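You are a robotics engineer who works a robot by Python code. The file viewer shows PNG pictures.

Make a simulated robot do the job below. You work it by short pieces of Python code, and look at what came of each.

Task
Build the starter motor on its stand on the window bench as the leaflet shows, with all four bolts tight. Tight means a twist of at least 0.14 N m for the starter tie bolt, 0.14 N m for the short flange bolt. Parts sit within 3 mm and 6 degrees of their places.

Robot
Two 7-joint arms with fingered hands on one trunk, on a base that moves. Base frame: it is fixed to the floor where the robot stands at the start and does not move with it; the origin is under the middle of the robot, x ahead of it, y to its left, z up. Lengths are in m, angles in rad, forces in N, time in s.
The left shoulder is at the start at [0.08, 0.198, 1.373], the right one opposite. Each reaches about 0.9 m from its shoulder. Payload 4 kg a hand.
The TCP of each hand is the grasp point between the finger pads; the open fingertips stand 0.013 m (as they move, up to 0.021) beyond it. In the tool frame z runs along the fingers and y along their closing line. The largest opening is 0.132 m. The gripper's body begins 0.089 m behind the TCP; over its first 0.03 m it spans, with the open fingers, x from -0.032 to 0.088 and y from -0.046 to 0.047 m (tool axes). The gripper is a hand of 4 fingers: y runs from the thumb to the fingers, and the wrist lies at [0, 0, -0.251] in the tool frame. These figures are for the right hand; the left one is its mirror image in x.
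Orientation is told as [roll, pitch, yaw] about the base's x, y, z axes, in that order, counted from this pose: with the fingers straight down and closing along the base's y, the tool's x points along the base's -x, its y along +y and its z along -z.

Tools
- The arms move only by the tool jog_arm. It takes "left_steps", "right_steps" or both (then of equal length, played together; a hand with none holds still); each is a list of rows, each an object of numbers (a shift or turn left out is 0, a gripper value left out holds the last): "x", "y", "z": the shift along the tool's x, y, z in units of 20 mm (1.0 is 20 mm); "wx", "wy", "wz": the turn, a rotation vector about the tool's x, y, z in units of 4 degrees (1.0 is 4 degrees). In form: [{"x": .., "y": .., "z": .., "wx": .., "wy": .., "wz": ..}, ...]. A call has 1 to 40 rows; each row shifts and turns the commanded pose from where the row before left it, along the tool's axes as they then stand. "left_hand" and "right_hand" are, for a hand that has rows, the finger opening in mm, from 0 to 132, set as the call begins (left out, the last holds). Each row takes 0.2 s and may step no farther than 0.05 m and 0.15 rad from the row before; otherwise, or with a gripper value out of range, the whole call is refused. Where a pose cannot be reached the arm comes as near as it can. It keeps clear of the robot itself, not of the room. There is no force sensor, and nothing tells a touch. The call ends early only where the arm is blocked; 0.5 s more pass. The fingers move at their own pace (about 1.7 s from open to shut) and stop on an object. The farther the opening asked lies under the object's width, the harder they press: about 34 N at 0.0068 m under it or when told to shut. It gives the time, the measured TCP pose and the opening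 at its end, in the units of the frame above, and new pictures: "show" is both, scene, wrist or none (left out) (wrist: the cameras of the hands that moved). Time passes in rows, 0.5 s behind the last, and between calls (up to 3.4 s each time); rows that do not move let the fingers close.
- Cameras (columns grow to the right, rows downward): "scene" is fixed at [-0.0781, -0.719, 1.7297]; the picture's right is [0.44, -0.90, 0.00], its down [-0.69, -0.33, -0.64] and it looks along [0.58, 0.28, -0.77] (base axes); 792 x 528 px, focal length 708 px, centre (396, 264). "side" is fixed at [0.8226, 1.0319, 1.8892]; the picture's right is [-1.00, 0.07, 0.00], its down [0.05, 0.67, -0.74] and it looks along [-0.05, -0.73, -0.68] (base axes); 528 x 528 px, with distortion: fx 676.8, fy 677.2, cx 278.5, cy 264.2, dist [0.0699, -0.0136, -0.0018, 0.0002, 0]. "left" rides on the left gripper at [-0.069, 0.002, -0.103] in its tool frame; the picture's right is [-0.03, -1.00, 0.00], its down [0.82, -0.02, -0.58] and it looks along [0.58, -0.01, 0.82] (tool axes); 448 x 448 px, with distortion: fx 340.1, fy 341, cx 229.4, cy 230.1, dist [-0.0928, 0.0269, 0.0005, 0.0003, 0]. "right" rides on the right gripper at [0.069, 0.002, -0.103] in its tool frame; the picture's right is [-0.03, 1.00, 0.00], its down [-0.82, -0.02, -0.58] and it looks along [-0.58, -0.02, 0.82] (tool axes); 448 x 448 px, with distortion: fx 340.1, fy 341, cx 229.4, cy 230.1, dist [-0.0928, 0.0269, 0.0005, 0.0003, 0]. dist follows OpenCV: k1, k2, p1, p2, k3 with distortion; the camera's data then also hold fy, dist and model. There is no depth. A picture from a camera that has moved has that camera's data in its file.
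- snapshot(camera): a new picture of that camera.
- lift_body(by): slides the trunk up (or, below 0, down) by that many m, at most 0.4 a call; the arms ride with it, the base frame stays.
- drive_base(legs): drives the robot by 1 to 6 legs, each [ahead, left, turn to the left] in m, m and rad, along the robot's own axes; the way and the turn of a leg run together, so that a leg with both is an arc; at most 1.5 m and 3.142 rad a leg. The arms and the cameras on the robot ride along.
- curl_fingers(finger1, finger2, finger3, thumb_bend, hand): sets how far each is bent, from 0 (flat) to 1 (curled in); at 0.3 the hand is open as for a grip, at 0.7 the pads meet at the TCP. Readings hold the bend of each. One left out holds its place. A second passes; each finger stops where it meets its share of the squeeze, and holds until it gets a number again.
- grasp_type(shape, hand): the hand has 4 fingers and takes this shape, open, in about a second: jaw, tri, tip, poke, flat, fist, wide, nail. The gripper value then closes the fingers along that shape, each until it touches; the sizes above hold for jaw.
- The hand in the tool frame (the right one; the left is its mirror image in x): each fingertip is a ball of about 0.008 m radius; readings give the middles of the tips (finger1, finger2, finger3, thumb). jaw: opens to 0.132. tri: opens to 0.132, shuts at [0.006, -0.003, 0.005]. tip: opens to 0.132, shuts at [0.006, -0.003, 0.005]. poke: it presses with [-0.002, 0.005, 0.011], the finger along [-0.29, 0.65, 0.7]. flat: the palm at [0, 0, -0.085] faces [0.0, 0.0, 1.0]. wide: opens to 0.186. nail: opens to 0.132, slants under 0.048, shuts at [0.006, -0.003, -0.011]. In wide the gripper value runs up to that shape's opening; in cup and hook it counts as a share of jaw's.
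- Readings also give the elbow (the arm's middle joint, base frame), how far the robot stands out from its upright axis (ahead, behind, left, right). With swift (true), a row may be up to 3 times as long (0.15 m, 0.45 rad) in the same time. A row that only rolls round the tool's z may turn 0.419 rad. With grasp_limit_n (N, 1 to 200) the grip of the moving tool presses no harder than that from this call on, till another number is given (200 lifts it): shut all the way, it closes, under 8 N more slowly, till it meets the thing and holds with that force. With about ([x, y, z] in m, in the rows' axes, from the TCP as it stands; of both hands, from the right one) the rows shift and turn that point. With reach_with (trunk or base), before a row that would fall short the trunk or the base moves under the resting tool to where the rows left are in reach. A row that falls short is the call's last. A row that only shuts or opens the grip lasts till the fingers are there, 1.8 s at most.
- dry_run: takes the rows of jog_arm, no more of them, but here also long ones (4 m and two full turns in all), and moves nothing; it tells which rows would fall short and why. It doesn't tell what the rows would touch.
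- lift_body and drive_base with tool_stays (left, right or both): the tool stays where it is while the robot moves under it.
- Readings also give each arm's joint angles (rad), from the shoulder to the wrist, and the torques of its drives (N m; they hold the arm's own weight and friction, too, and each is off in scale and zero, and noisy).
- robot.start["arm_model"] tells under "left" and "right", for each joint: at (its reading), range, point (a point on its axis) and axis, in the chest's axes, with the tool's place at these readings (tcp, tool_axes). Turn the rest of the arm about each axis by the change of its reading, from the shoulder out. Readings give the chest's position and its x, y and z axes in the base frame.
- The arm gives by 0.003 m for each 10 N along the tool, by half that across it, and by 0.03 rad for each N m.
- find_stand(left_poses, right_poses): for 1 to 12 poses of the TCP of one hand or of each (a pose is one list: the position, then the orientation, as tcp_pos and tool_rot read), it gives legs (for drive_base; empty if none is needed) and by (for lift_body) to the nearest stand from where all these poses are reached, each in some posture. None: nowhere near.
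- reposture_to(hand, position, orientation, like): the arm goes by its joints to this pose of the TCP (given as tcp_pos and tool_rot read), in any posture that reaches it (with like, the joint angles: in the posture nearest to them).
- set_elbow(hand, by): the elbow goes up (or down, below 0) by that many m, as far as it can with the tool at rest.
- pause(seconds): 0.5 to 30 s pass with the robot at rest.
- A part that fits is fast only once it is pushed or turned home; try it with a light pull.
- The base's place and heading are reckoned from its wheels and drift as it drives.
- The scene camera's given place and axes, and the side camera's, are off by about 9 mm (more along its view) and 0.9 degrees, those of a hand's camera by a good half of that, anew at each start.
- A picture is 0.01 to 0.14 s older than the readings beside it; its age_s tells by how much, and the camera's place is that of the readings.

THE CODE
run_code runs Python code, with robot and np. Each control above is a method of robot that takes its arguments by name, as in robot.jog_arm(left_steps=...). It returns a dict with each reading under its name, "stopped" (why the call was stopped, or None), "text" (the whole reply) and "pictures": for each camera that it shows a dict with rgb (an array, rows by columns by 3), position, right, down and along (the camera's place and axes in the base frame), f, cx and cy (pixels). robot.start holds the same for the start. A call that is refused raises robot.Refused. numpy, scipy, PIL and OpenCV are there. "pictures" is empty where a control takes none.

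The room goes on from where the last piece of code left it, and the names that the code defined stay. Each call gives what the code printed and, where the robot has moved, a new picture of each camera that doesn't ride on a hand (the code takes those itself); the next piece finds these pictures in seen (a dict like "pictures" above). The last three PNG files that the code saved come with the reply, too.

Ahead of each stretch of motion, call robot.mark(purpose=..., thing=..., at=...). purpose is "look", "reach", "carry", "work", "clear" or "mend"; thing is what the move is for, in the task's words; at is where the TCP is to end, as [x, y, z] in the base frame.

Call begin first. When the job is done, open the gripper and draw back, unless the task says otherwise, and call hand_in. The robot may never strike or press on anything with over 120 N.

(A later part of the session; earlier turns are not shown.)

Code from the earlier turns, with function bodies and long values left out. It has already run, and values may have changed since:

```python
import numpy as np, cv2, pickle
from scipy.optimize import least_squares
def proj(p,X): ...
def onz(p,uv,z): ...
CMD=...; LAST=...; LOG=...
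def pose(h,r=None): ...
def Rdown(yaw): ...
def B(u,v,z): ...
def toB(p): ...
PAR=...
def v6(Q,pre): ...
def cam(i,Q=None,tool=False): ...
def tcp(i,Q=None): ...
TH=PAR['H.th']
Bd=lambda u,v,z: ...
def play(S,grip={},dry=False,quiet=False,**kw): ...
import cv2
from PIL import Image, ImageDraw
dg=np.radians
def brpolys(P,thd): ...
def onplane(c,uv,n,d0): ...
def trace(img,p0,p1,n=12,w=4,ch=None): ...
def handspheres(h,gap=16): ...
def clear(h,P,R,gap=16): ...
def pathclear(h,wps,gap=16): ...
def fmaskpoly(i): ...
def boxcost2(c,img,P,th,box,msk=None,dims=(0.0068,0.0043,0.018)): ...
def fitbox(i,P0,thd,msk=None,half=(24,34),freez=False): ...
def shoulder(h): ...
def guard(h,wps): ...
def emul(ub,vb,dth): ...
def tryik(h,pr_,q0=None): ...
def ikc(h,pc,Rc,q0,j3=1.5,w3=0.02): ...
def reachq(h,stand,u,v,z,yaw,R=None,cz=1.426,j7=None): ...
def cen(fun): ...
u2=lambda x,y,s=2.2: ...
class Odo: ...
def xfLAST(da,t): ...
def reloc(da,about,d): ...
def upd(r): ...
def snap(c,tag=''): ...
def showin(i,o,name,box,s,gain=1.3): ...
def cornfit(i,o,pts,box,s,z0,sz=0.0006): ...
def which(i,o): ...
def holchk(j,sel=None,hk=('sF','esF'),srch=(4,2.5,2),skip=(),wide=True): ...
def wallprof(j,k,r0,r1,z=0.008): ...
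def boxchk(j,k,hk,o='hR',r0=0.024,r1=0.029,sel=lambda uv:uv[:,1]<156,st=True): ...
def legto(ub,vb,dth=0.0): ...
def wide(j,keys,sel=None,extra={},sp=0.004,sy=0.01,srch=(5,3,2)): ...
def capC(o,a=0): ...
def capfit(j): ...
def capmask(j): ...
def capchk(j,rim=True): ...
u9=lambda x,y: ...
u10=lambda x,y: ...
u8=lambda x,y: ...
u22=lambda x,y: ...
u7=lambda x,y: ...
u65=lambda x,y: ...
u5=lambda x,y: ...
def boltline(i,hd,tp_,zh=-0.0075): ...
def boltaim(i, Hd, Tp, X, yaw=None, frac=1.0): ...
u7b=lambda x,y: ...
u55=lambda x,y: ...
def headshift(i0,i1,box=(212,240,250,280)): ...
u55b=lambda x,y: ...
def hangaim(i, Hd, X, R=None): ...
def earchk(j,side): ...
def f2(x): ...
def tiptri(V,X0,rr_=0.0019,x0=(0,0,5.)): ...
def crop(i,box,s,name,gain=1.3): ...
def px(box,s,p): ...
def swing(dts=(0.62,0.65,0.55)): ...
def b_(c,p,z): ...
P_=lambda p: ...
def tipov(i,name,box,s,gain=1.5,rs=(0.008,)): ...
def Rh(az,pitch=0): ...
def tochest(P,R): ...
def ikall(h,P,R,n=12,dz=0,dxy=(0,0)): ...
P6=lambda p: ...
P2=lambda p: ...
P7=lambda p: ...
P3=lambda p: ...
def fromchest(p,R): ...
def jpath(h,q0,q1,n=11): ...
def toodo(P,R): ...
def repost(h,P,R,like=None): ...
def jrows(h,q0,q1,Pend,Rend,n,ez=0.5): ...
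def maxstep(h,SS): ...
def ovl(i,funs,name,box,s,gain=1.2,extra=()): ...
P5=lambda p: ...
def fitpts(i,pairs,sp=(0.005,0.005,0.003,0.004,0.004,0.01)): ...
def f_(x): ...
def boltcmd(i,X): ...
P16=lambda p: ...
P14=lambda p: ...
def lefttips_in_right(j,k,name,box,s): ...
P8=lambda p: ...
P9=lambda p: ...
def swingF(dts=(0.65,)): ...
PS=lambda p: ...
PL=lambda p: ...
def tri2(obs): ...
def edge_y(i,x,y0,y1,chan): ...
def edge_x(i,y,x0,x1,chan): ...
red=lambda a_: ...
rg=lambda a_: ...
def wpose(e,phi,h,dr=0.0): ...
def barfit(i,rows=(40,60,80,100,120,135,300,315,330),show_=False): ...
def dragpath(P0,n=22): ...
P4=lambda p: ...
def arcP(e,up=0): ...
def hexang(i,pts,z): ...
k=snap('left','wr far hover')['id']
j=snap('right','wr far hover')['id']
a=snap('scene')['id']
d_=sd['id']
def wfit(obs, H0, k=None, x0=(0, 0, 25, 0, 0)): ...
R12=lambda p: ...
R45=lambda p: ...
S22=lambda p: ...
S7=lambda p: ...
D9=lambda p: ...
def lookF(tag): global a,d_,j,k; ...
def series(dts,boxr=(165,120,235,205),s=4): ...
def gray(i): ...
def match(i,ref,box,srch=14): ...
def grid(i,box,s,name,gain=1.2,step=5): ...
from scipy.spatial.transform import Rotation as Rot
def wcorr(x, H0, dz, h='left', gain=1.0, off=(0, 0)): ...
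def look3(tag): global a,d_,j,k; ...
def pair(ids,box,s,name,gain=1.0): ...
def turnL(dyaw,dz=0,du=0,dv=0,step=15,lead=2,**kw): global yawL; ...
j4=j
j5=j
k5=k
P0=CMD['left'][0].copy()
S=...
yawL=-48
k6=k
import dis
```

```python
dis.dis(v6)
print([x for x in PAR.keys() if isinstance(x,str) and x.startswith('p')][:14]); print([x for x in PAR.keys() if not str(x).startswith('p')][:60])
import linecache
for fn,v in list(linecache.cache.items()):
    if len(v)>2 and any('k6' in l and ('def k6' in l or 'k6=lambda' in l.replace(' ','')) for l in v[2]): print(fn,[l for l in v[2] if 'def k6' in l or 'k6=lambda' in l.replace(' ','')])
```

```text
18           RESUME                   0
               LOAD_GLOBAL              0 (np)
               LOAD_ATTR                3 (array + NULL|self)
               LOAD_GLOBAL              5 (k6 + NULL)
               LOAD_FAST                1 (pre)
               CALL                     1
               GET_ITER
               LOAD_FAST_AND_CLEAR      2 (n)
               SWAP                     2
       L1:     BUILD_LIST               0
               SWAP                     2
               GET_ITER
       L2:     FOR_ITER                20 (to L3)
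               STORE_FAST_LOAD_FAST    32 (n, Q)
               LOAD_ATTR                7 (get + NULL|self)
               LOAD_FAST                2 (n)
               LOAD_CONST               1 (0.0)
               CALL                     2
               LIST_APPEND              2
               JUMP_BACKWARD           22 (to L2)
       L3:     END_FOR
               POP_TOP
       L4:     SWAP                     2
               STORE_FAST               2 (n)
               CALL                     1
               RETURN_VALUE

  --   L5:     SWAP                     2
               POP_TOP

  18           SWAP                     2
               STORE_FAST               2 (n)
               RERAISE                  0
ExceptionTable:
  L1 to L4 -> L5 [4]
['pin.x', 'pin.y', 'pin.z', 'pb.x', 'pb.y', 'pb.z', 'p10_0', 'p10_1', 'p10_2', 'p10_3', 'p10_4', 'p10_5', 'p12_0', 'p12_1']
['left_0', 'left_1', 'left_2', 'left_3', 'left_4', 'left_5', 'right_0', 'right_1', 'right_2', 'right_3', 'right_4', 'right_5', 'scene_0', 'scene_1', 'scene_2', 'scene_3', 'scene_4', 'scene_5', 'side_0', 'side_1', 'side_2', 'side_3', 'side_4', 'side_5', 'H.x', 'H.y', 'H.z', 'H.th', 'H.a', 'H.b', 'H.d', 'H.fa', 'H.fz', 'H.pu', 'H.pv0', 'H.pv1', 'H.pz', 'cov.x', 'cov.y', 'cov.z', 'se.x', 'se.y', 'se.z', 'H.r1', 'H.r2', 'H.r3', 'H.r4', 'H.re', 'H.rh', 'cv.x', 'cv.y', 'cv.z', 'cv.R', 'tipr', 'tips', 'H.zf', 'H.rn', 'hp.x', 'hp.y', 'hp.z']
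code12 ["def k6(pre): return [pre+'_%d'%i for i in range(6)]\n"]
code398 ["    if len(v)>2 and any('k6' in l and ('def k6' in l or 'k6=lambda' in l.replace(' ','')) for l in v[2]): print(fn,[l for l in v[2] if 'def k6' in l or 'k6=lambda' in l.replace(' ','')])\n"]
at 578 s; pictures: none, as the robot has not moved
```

```python
def k6(pre): return [pre+'_%d'%i for i in range(6)]
def src(name):
    import re
    out=None
    for fn in sorted([f for f in linecache.cache if f.startswith('code')],key=lambda s:int(s[4:])):
        L=linecache.cache[fn][2]
        for i,l in enumerate(L):
            if re.match(r'def %s\('%name,l):
                e=i+1
                while e<len(L) and (L[e].startswith(' ') or L[e].strip()==''): e+=1
                out=fn+'\n'+''.join(L[i:e])
    print(out)
for n_ in ('go','path','torows','grip','jrows'): src(n_)
print(k,j,a,d_,toB(tcp(k)[0]),toB(CMD['left'][0]))
pair([455,k],(0,0,448,448),2,'c.png')
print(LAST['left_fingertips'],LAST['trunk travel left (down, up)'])
```

```text
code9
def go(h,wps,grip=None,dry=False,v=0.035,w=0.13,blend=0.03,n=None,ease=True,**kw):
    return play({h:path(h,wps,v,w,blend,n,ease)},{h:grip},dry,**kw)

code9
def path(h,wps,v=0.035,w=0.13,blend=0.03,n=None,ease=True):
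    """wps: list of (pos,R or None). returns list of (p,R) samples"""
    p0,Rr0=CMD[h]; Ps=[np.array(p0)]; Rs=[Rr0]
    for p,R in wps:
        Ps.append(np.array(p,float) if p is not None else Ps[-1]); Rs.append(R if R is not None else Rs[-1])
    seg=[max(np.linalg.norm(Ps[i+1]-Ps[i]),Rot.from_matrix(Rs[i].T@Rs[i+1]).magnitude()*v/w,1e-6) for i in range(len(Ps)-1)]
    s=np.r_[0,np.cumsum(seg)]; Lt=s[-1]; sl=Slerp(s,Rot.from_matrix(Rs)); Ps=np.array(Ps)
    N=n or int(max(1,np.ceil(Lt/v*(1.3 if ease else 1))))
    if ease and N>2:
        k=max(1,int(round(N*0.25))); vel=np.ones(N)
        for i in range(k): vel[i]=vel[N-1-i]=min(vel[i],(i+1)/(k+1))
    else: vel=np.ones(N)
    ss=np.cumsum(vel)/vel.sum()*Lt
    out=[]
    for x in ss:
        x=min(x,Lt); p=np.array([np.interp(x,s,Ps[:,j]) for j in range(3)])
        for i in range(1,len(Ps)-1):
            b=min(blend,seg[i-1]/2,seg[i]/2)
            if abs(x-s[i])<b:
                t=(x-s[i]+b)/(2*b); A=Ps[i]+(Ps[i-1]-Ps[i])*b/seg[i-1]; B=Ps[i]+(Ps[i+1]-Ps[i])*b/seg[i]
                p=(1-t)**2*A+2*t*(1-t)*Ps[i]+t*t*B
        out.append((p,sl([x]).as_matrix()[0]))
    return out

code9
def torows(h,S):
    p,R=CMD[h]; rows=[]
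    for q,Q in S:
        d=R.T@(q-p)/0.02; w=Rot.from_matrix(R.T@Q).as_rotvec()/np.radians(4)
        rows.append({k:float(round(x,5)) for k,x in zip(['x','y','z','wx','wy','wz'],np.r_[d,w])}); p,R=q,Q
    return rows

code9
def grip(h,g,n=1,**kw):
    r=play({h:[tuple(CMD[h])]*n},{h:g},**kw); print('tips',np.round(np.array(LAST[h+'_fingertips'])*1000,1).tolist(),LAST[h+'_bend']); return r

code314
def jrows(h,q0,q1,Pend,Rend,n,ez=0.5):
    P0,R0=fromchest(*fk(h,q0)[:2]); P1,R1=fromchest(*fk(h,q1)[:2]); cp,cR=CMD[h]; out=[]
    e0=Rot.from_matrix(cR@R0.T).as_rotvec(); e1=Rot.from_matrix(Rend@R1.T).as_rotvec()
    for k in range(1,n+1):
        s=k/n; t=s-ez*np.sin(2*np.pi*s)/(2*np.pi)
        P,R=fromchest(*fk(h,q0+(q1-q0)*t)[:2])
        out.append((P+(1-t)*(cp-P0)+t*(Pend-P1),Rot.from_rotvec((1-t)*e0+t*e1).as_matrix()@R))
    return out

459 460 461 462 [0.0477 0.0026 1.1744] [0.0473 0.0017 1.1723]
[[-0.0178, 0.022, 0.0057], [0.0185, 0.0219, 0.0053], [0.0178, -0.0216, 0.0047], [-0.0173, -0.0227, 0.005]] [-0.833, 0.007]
at 578 s; pictures: c.png
```

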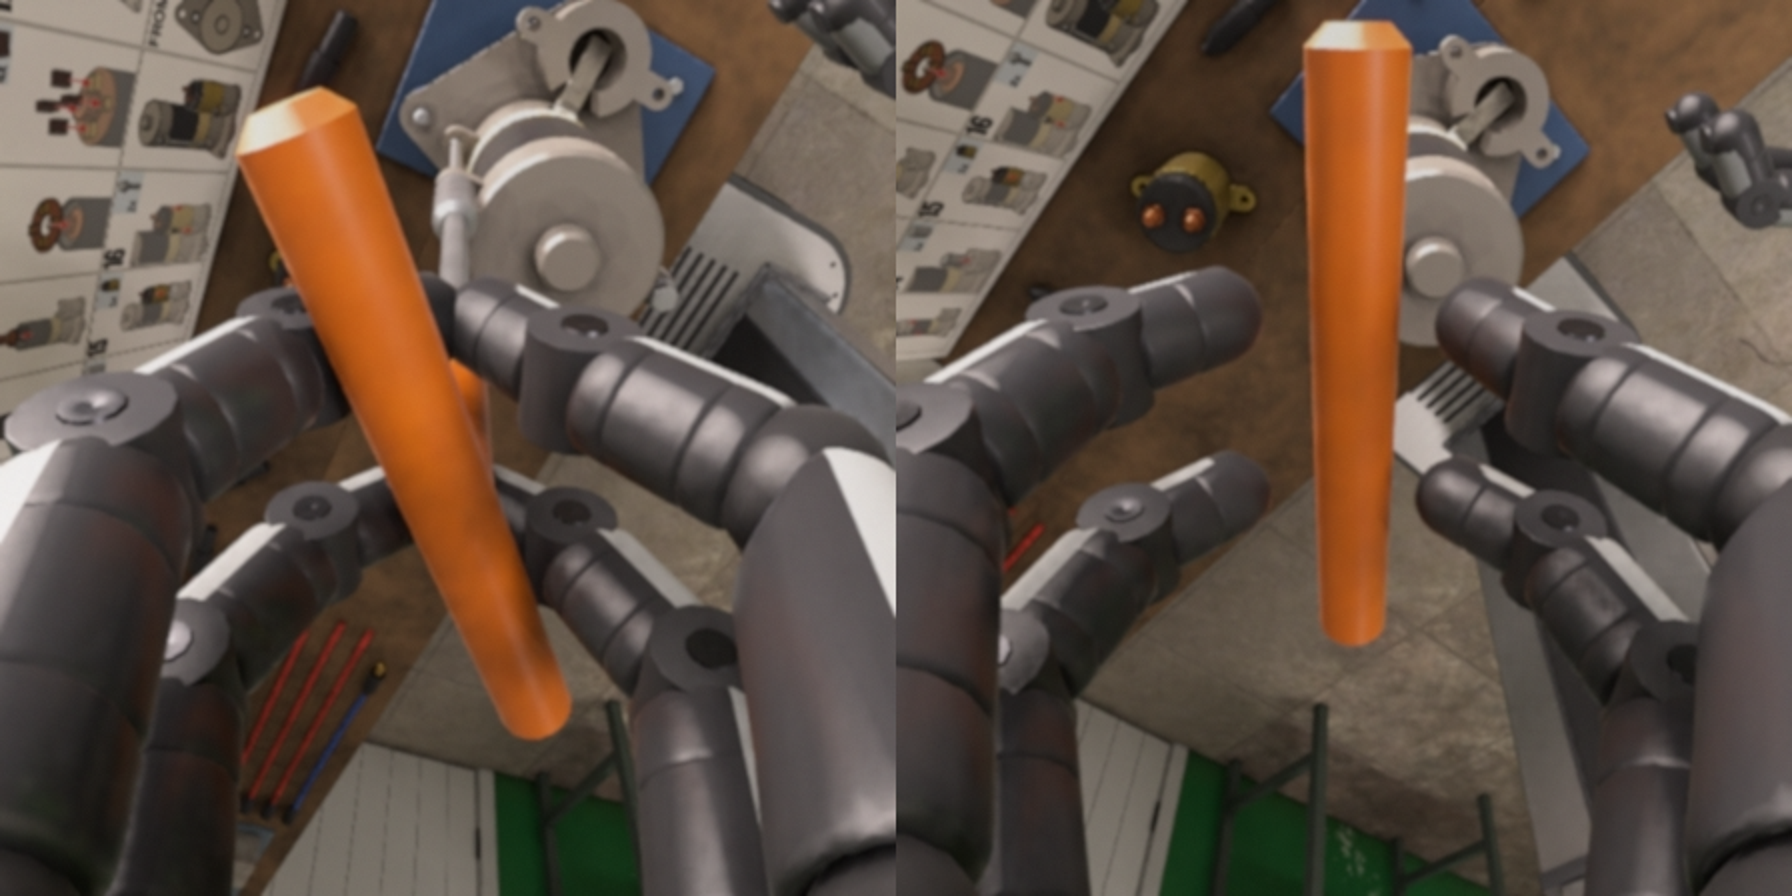

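```python
def barfit2(i,rows=range(40,300,15),q0=(0,5,0)):
    ct=cam(i,tool=True); im=LOG[i]['rgb'].astype(float); pts=[]
    for y in rows:
        a_=im[y-1:y+2].mean(0); sat=(a_[:,0]-a_[:,2]); m=(sat>70)&(a_[:,0]>110)
        xs=np.where(m[110:340])[0]+110
        if len(xs)<12: continue
        runs=np.split(xs,np.where(np.diff(xs)>3)[0]+1); xs=max(runs,key=len)
        if len(xs)<20: continue
        ch=lambda v_: v_[:,0]-v_[:,2]
        pts.append((edge_x(i,y,xs[0]-4,xs[0]+5,ch),y,-1)); pts.append((edge_x(i,y,xs[-1]-4,xs[-1]+5,ch),y,1))
    o=np.array(ct['position']); D=[(onz(ct,(x,y),0.05)-o) for x,y,s in pts]; D=[d/np.linalg.norm(d) for d in D]
    def f_(q):
        A=np.array([0,q[0],q[1]])/1000; ax_=np.array([np.cos(q[2]),np.sin(q[2]),0]); out=[]
        for d,(x,y,s) in zip(D,pts):
            n=np.cross(d,ax_); n/=np.linalg.norm(n); out.append(-s*(n@(A-o))*1000*SGN-7.5)
        return np.array(out)
    global SGN
    best=None
    for SGN in (1,-1):
        r_=least_squares(f_,list(q0),loss='soft_l1',f_scale=0.1)
        if best is None or (r_.cost<best.cost and r_.x[1]>-60): best=r_
    print('bar y,z',np.round(best.x[:2],2),'yaw deg',round(np.degrees(best.x[2]),2),'n',len(pts),'med res',round(np.median(np.abs(best.fun)),3)); return best.x
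for i in (459,455,451,447,435,385): 
    print(i,end=' '); barfit2(i)
def barends(i,pa,pb):
    ct=cam(i,tool=True)
    f=lambda z: np.linalg.norm(onz(ct,pa,z)-onz(ct,pb,z))
    return [(z,np.round(f(z/1000)*1000,1),np.round((onz(ct,pa,z/1000)+onz(ct,pb,z/1000))*500,1)) for z in (0,4,8,12)]
print(barends(459,(231,13),(228,317)))
```

```text
459 bar y,z [-1.45  7.66] yaw deg -0.96 n 36 med res 0.069
455 bar y,z [ -44.7  -185.46] yaw deg -19.32 n 34 med res 0.08
451 bar y,z [ -28.94 -187.97] yaw deg -12.85 n 34 med res 0.318
447 bar y,z [ -17.03 -204.09] yaw deg -6.11 n 34 med res 0.113
435 bar y,z [  -0.6 -193.1] yaw deg 0.04 n 36 med res 0.363
385 bar y,z [   0.32 -196.83] yaw deg 0.19 n 36 med res 0.155
[(0, np.float64(114.1), array([-3.9, -1.6,  0. ])), (4, np.float64(118.6), array([-1.6, -1.7,  4. ])), (8, np.float64(123.1), array([ 0.8, -1.8,  8. ])), (12, np.float64(127.7), array([ 3.1, -1.8, 12. ]))]
at 578 s; pictures: none, as the robot has not moved
```

```python
def prof(i,ref=448,xs=(193,198)):
    dx,dy,_=match(i,ref,(190,199,209,212),6)
    g=cv2.warpAffine(gray(i),np.float32([[1,0,-dx],[0,1,-dy]]),(448,448),flags=cv2.INTER_CUBIC)
    return g,(dx,dy)
ims=[]
for i in (426,448,452,456,460):
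    g,sh=prof(i); ims.append(g[172:214,183:212]/g[200:205,195:200].mean()*190); print(i,sh,np.round(g[188:203,194:197].mean(1)/g[200:205,195:200].mean()*190).astype(int))
im=np.clip(np.hstack(ims),0,255).astype(np.uint8); Image.fromarray(im).resize((im.shape[1]*12,im.shape[0]*12),Image.BICUBIC).save('a.png')
for z in (0.9743,0.9753,0.9763,0.9773):
    c_=B(0.0478,0.0015,z); dirn=np.array(cam(448)['position'])-c_; dirn[2]=0; dirn/=np.linalg.norm(dirn)
    print(z,np.round(np.array(proj(cam(448),c_+dirn*0.00815)).ravel(),2))
```

```text
426 (np.float64(1.75), np.float64(2.25)) [113 118 150 165 120  69  60  74  88 117 157 185 190 188 186]
448 (np.float64(0.0), np.float64(0.0)) [141 140 138 137 134 119  87  64  67  99 146 179 190 190 188]
452 (np.float64(-0.25), np.float64(-0.25)) [138 138 138 127 111 112  99  72  69  96 142 177 190 189 187]
456 (np.float64(-0.75), np.float64(-2.5)) [138 138 137 137 132 112  81  61  67 101 147 177 185 186 186]
460 (np.float64(-0.75), np.float64(-2.5)) [137 135 134 135 131 111  79  58  64  98 145 177 186 186 186]
0.9743 [195.06 197.74]
0.9753 [194.95 196.63]
0.9763 [194.85 195.51]
0.9773 [194.74 194.38]
at 578 s; pictures: a.png
```

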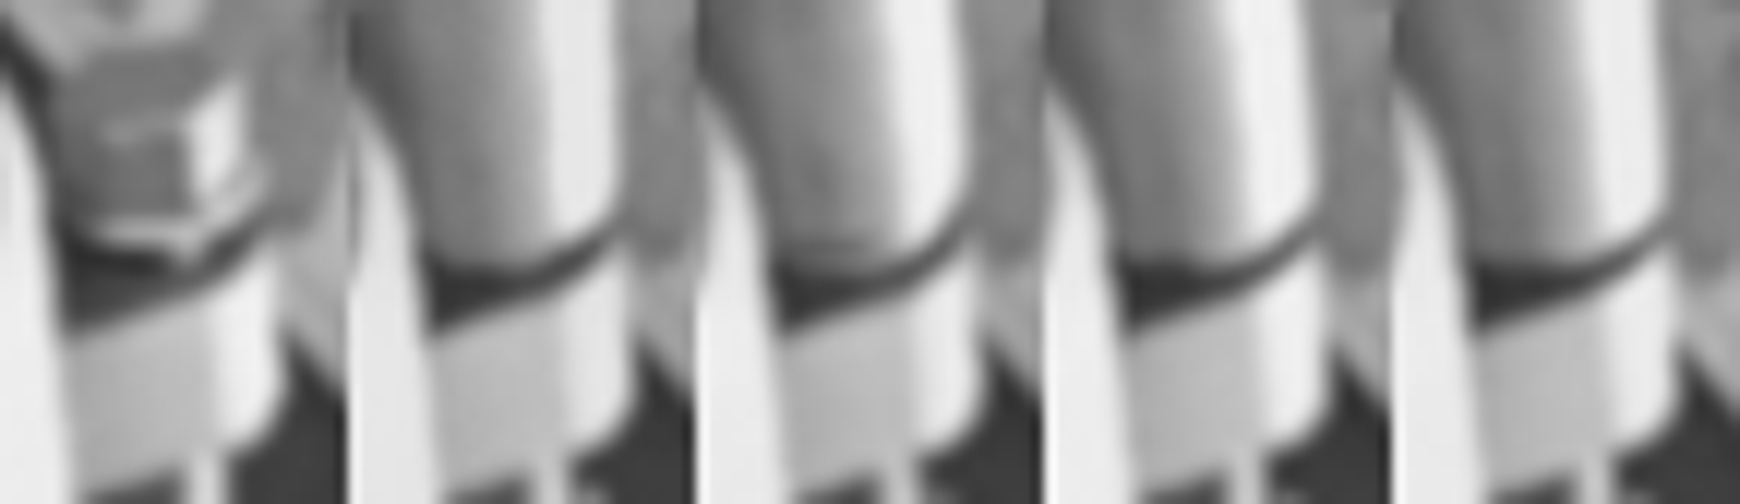

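```python
def regrip(Pf,yb,up=19,g=None,**kw):
    # rise clear of the bar while backing off to yaw yb, roll back 180 deg, come down to Pf
    global yawL
    P0=CMD['left'][0].copy(); Pu=Pf+Bd(0,0,up); S=[]
    y=yawL
    if abs(yb-y)>8.2:
        y=yb-np.sign(yb-y)*8; S.append((P0,Rdown(TH+dg(y))))
    S.append((P0+(Pu-P0)*0.3,Rdown(TH+dg(yb)))); S.append((P0+(Pu-P0)*0.8,Rdown(TH+dg(yb)))); S.append((Pu,Rdown(TH+dg(yb+4))))
    for i in range(8): S.append((Pu,Rdown(TH+dg(yb+4+(i+1)*21.5))))
    S+=[(Pu+Bd(0,0,-2),Rdown(TH+dg(yb+180))),(Pu+(Pf-Pu)*0.45,Rdown(TH+dg(yb+180))),(Pu+(Pf-Pu)*0.8,Rdown(TH+dg(yb+180))),(Pf,Rdown(TH+dg(yb+180)))]
    yawL=yb+180
    return S
Pf=B(0.0466,0.0010,1.1712)
S=regrip(Pf,-48.5)
print(play({'left':S},dry=True))
r=play({'left':S},grip={'left':22},grasp_limit_n=14)
k=snap('left')['id']; barfit2(k); pair([k],(0,0,448,448),2,'c.png'); print(LAST['left_fingertips'],LAST['left_joint torques'],LAST['left_joint angles'])
```

```text
every row is in reach
left fingertips at the last pose, as now bent (base frame): [[0.611, -0.423, 1.168], [0.629, -0.454, 1.168], [0.667, -0.433, 1.168], [0.65, -0.401, 1.168]]
{'stopped': None, 'text': 'every row is in reach\nleft fingertips at the last pose, as now bent (base frame): [[0.611, -0.423, 1.168], [0.629, -0.454, 1.168], [0.667, -0.433, 1.168], [0.65, -0.401, 1.168]]', 'every row is in reach': '', 'left fingertips at the last pose, as now bent (base frame)': [[0.611, -0.423, 1.168], [0.629, -0.454, 1.168], [0.667, -0.433, 1.168], [0.65, -0.401, 1.168]], 'pictures': {}}
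left pos [ 0.6467 -0.4204  1.1734] rpy [-0.002  0.002  2.091] | meas-cmd mm [-0.  -0.2  2.2] mrad [-0.7 -2.7 -1.1] w 0.022 t 581.4
bar y,z [ 0.91 22.59] yaw deg -1.14 n 36 med res 0.381
[[-0.0181, 0.0189, 0.0054], [0.018, 0.0188, 0.0061], [0.0177, -0.0183, 0.005], [-0.0179, -0.0201, 0.0044]] [-0.49, 14.98, 12.69, 5.74, 0.14, -0.15, 0.02] [-0.764, 0.569, 1.065, 0.37, 2.025, 2.665, 0.37]
at 581 s; pictures: scene, side, c.png
```

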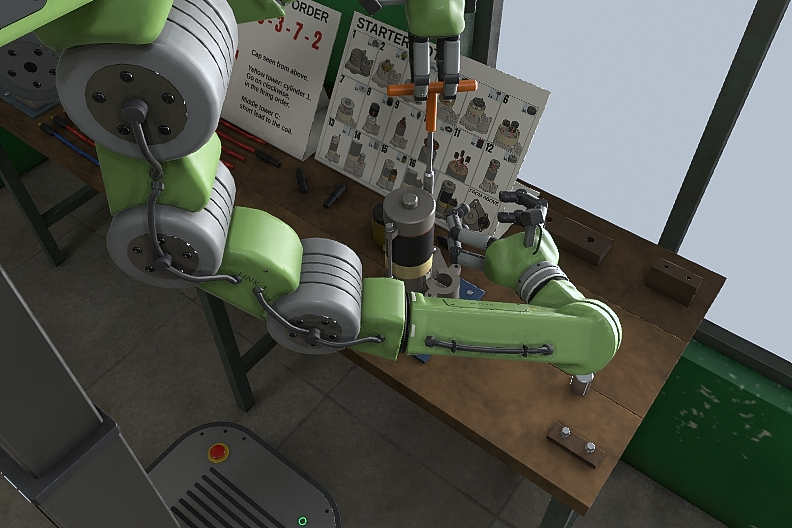

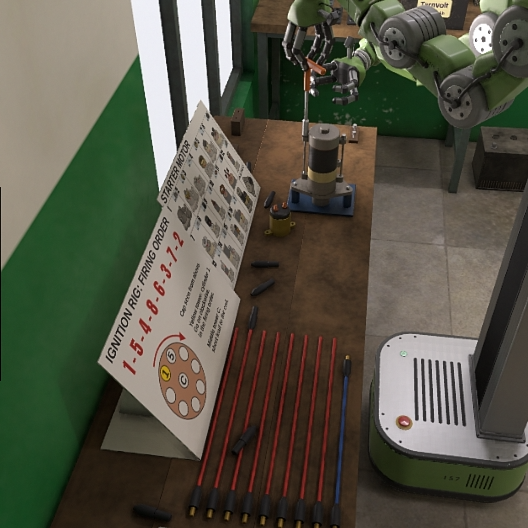

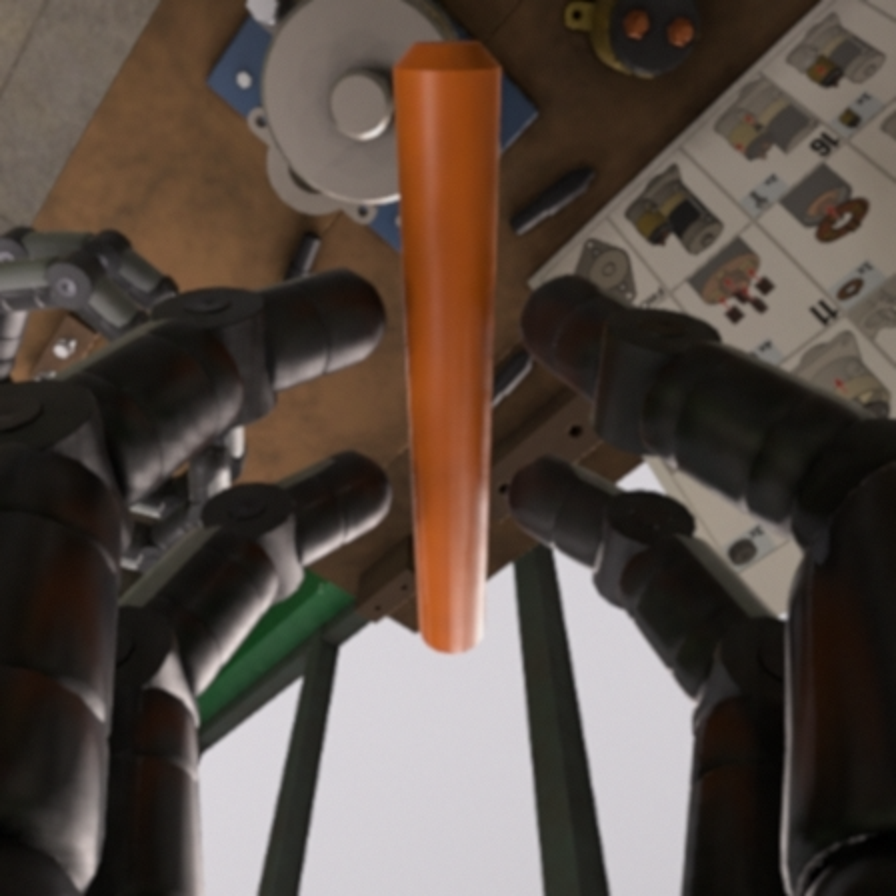

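```python
def defl(h='left'):
    t=np.array(LAST[h+'_fingertips'])*1000
    # clockwise turning loads fingers 1 (-x,+y) and 3 (+x,-y) or the other diagonal
    return round(t[0,1]-t[2,1],1),round(t[1,1]-t[3,1],1)
def stroke(total,step=96,thr=3.0,rate=16):
    d0=defl(); print('start',d0,LAST['left_joint torques'][6]); done=0
    while done<total-0.1:
        s=min(step,total-done); turnL(-s,step=rate,quiet=True); done+=s
        d=defl(); print('yaw',round(yawL,1),'diag',d,'J7',LAST['left_joint torques'][6],'yaw err mrad',round(1000*Rot.from_matrix(pose('left')[1]@CMD['left'][1].T).as_rotvec()[2],1),LAST['stopped'])
        if max(d)-np.mean(d0)>thr or LAST['stopped']: return True
    return False
robot.mark(purpose='work',thing='turn the far tie bolt in',at=list(Pf))
hit=stroke(193,96.5)
look3('w13'); pair([k],(0,0,448,448),2,'c.png')
g,sh=prof(j); print(j,sh,np.round(g[188:203,194:197].mean(1)/g[200:205,195:200].mean()*190).astype(int))
pair([460,j],(170,120,225,215),10,'a.png'); pair([461,a],(410,90,445,200),9,'b.png',1.4)
```

```text
start (np.float64(37.2), np.float64(38.9)) 0.02
yaw 35.0 diag (np.float64(37.2), np.float64(38.9)) J7 0.01 yaw err mrad -1.8 None
yaw -61.5 diag (np.float64(37.2), np.float64(38.9)) J7 0.0 yaw err mrad -1.6 None
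464 465 466 467 [0.0479 0.0024 1.1723] [0.0466 0.001  1.1712]
465 (np.float64(-0.5), np.float64(-2.5)) [139 139 138 138 138 133 106  69  63 101 150 180 188 187 187]
at 585 s; pictures: scene, side, c.png, a.png, b.png
```

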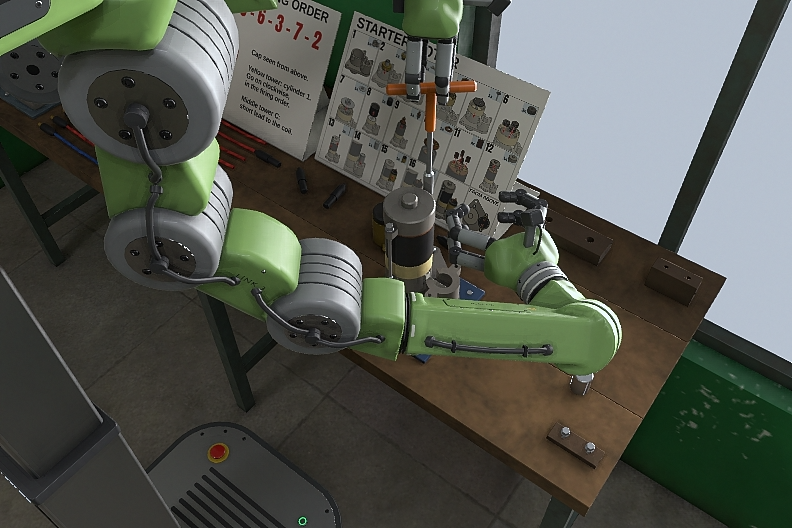

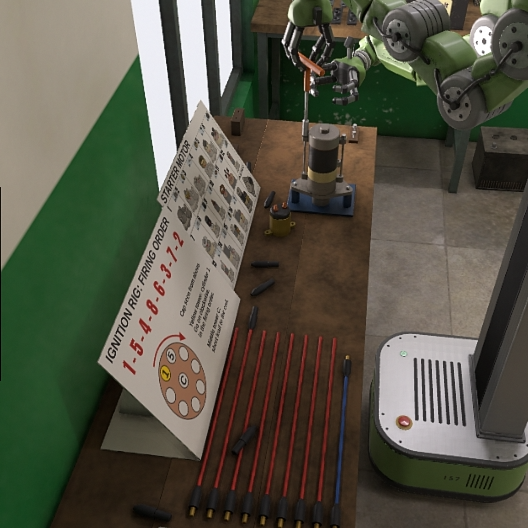

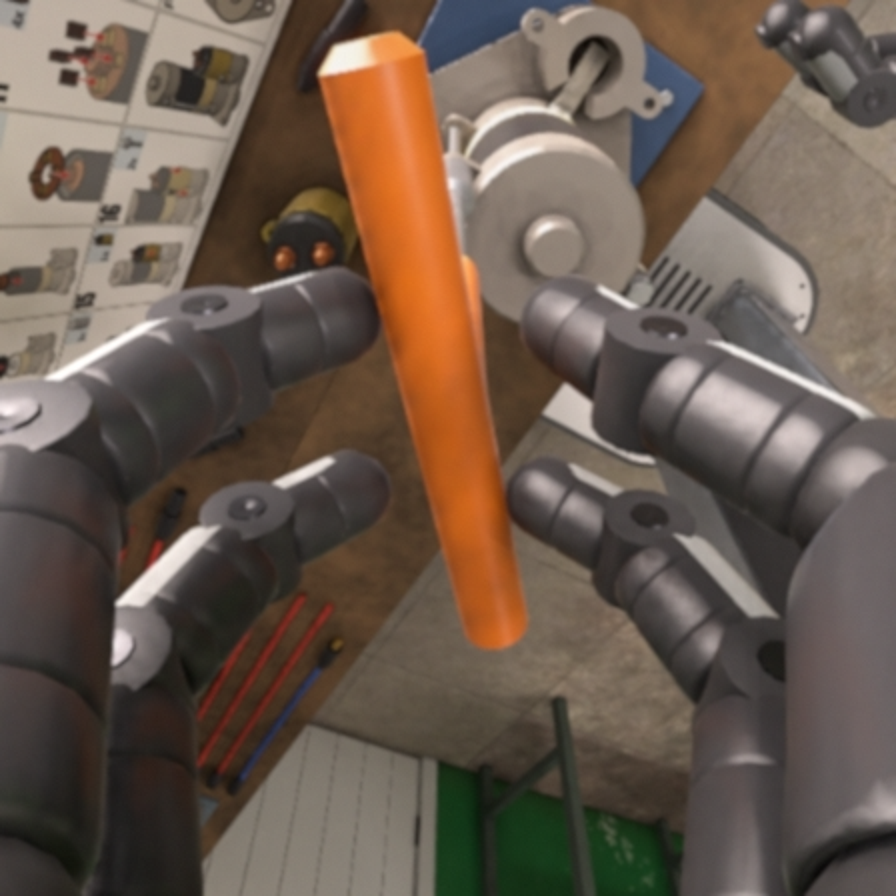

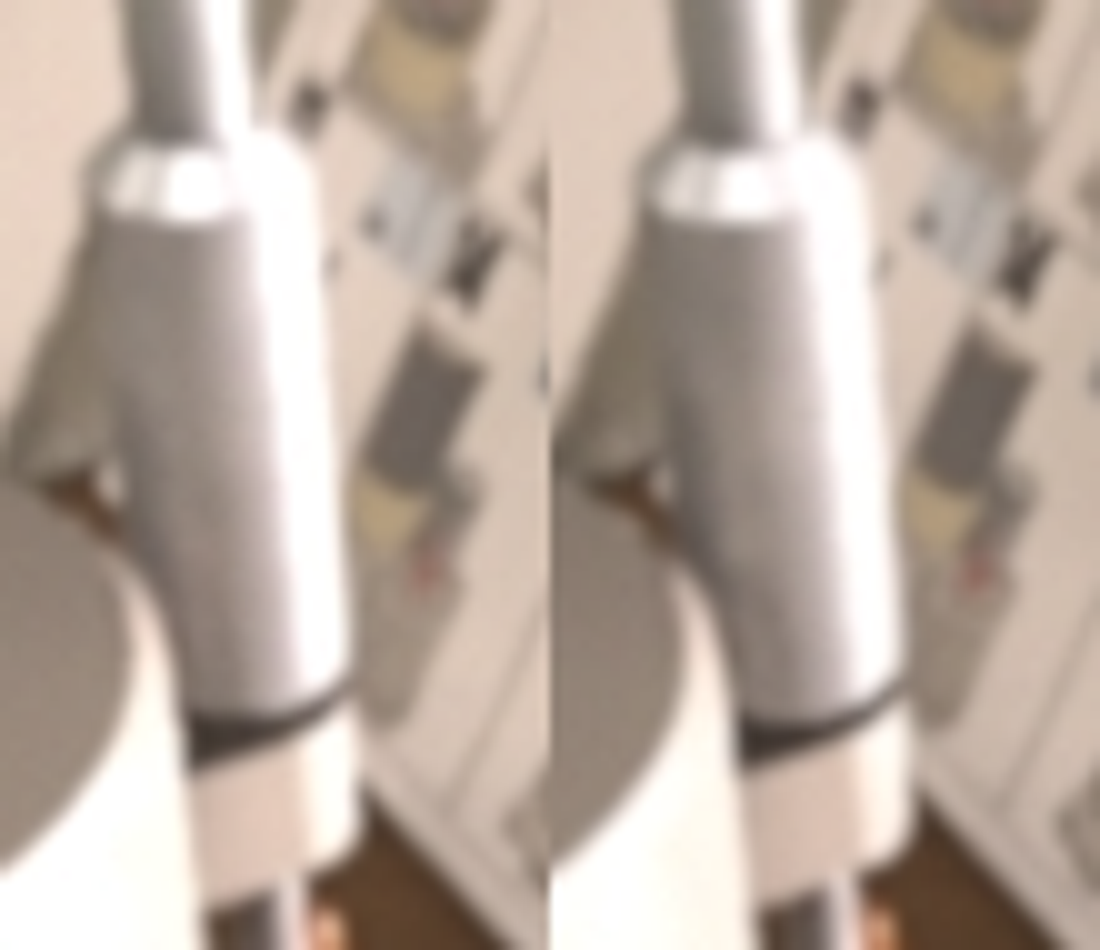

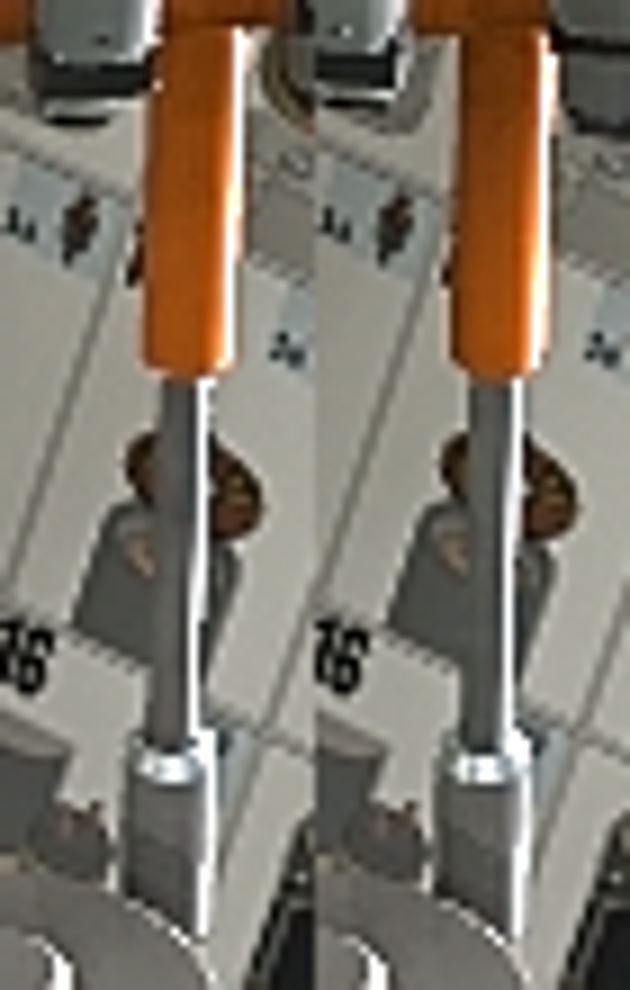

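```python
def edgeF(j):
    g,sh=prof(j); p=g[188:203,194:197].mean(1)/g[200:205,195:200].mean()*190; return sh,np.round(p).astype(int)
r=play({'left':regrip(Pf,-48.5)},quiet=True)
hit=stroke(193,64.4)
look3('w14'); pair([k],(0,0,448,448),2,'c.png'); print(edgeF(j))
pair([460,465,j],(175,165,220,215),11,'a.png'); pair([466,a],(410,90,445,200),9,'b.png',1.4)
print(PAR['H.re'],PAR['H.rh'])
```

```text
start (np.float64(37.2), np.float64(38.9)) 0.01
yaw 67.1 diag (np.float64(37.2), np.float64(38.9)) J7 -0.06 yaw err mrad -5.1 None
yaw 2.7 diag (np.float64(37.2), np.float64(38.9)) J7 0.0 yaw err mrad -2.1 None
yaw -61.5 diag (np.float64(37.2), np.float64(38.9)) J7 -0.01 yaw err mrad -4.6 None
468 469 470 471 [0.0479 0.0017 1.1741] [0.0466 0.001  1.1712]
((np.float64(-0.75), np.float64(-2.0)), array([137, 135, 134, 134, 133, 133, 122,  92,  68,  94, 141, 173, 184, 185, 186]))
0.007501498879947819 0.002893953415203693
at 593 s; pictures: scene, side, c.png, a.png, b.png
```

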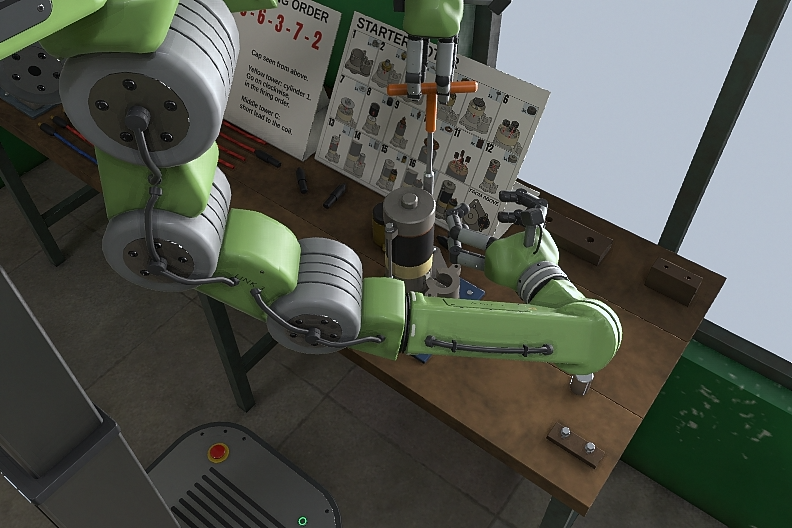

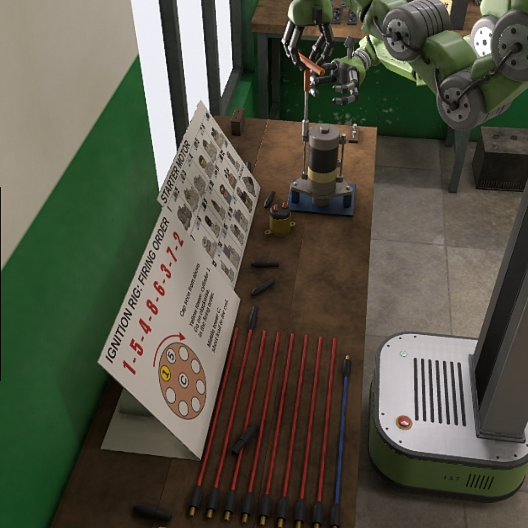

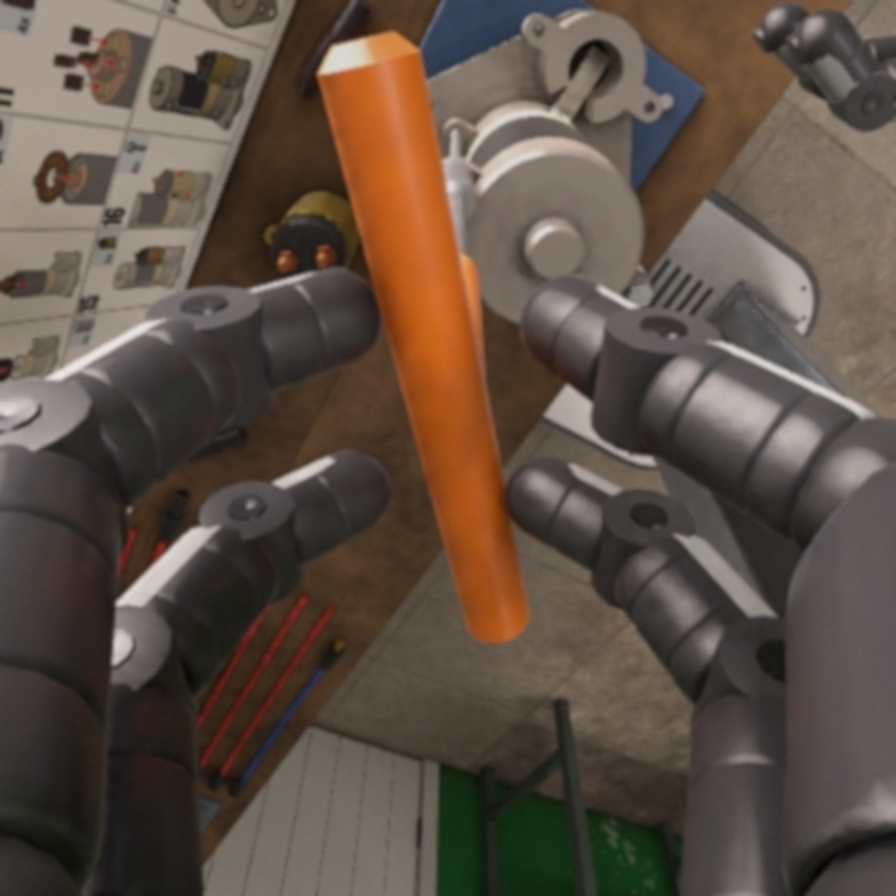

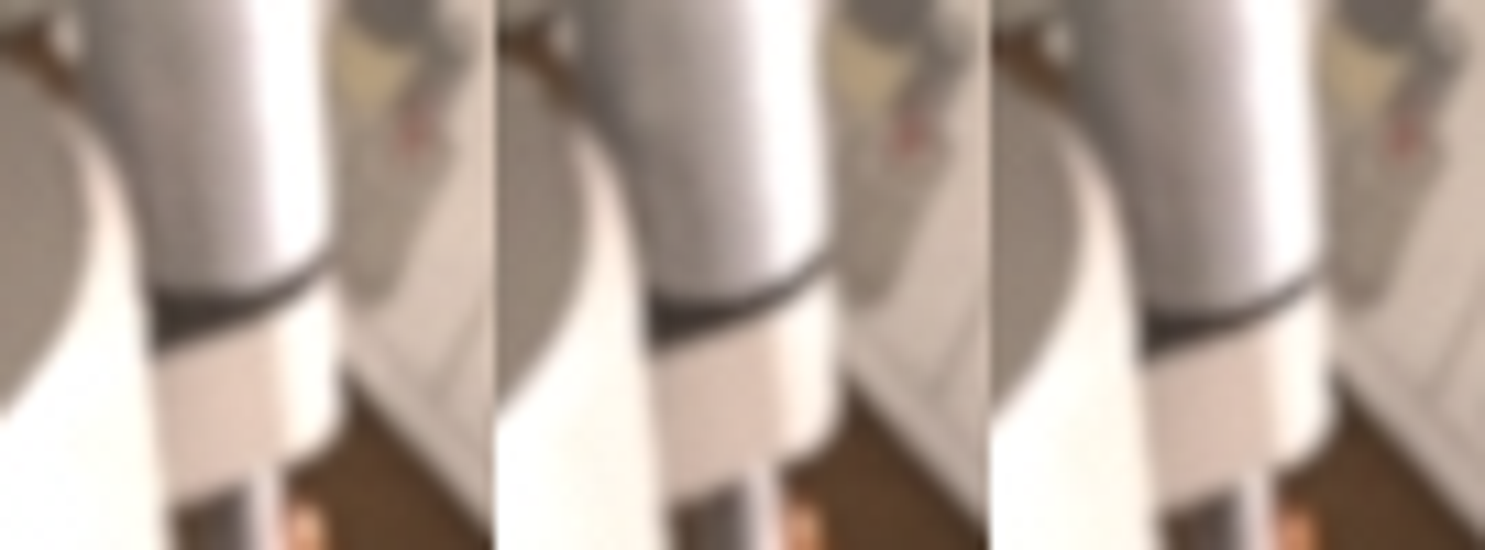

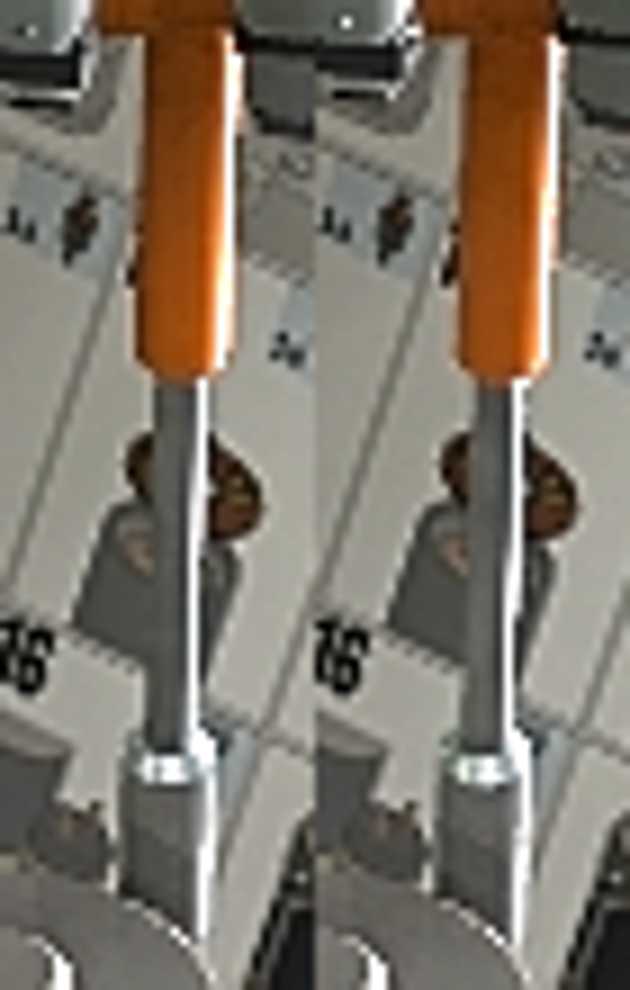

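```python
Pf=B(0.0466,0.0010,1.1698)
r=play({'left':regrip(Pf,-48.5)},quiet=True)
hit=stroke(193,38.6,thr=2.0,rate=13)
look3('w15'); pair([k],(0,0,448,448),2,'c.png'); print(edgeF(j),hit)
pair([465,469,j],(175,165,220,215),11,'a.png')
```

```text
start (np.float64(37.2), np.float64(38.9)) 0.0
yaw 92.9 diag (np.float64(37.2), np.float64(38.9)) J7 -0.01 yaw err mrad -4.4 None
yaw 54.3 diag (np.float64(37.2), np.float64(38.9)) J7 0.01 yaw err mrad -3.7 None
yaw 15.7 diag (np.float64(37.2), np.float64(38.9)) J7 -0.02 yaw err mrad -4.0 None
yaw -22.9 diag (np.float64(37.2), np.float64(38.9)) J7 -0.01 yaw err mrad -3.3 None
yaw -61.5 diag (np.float64(37.2), np.float64(38.9)) J7 -0.05 yaw err mrad -5.6 None
472 473 474 475 [0.0481 0.0028 1.1722] [0.0466 0.001  1.1698]
((np.float64(-0.75), np.float64(-2.5)), array([141, 140, 138, 138, 138, 138, 134, 109,  80,  96, 145, 178, 187, 187, 186])) False
at 602 s; pictures: scene, side, b.png, c.png, a.png
```

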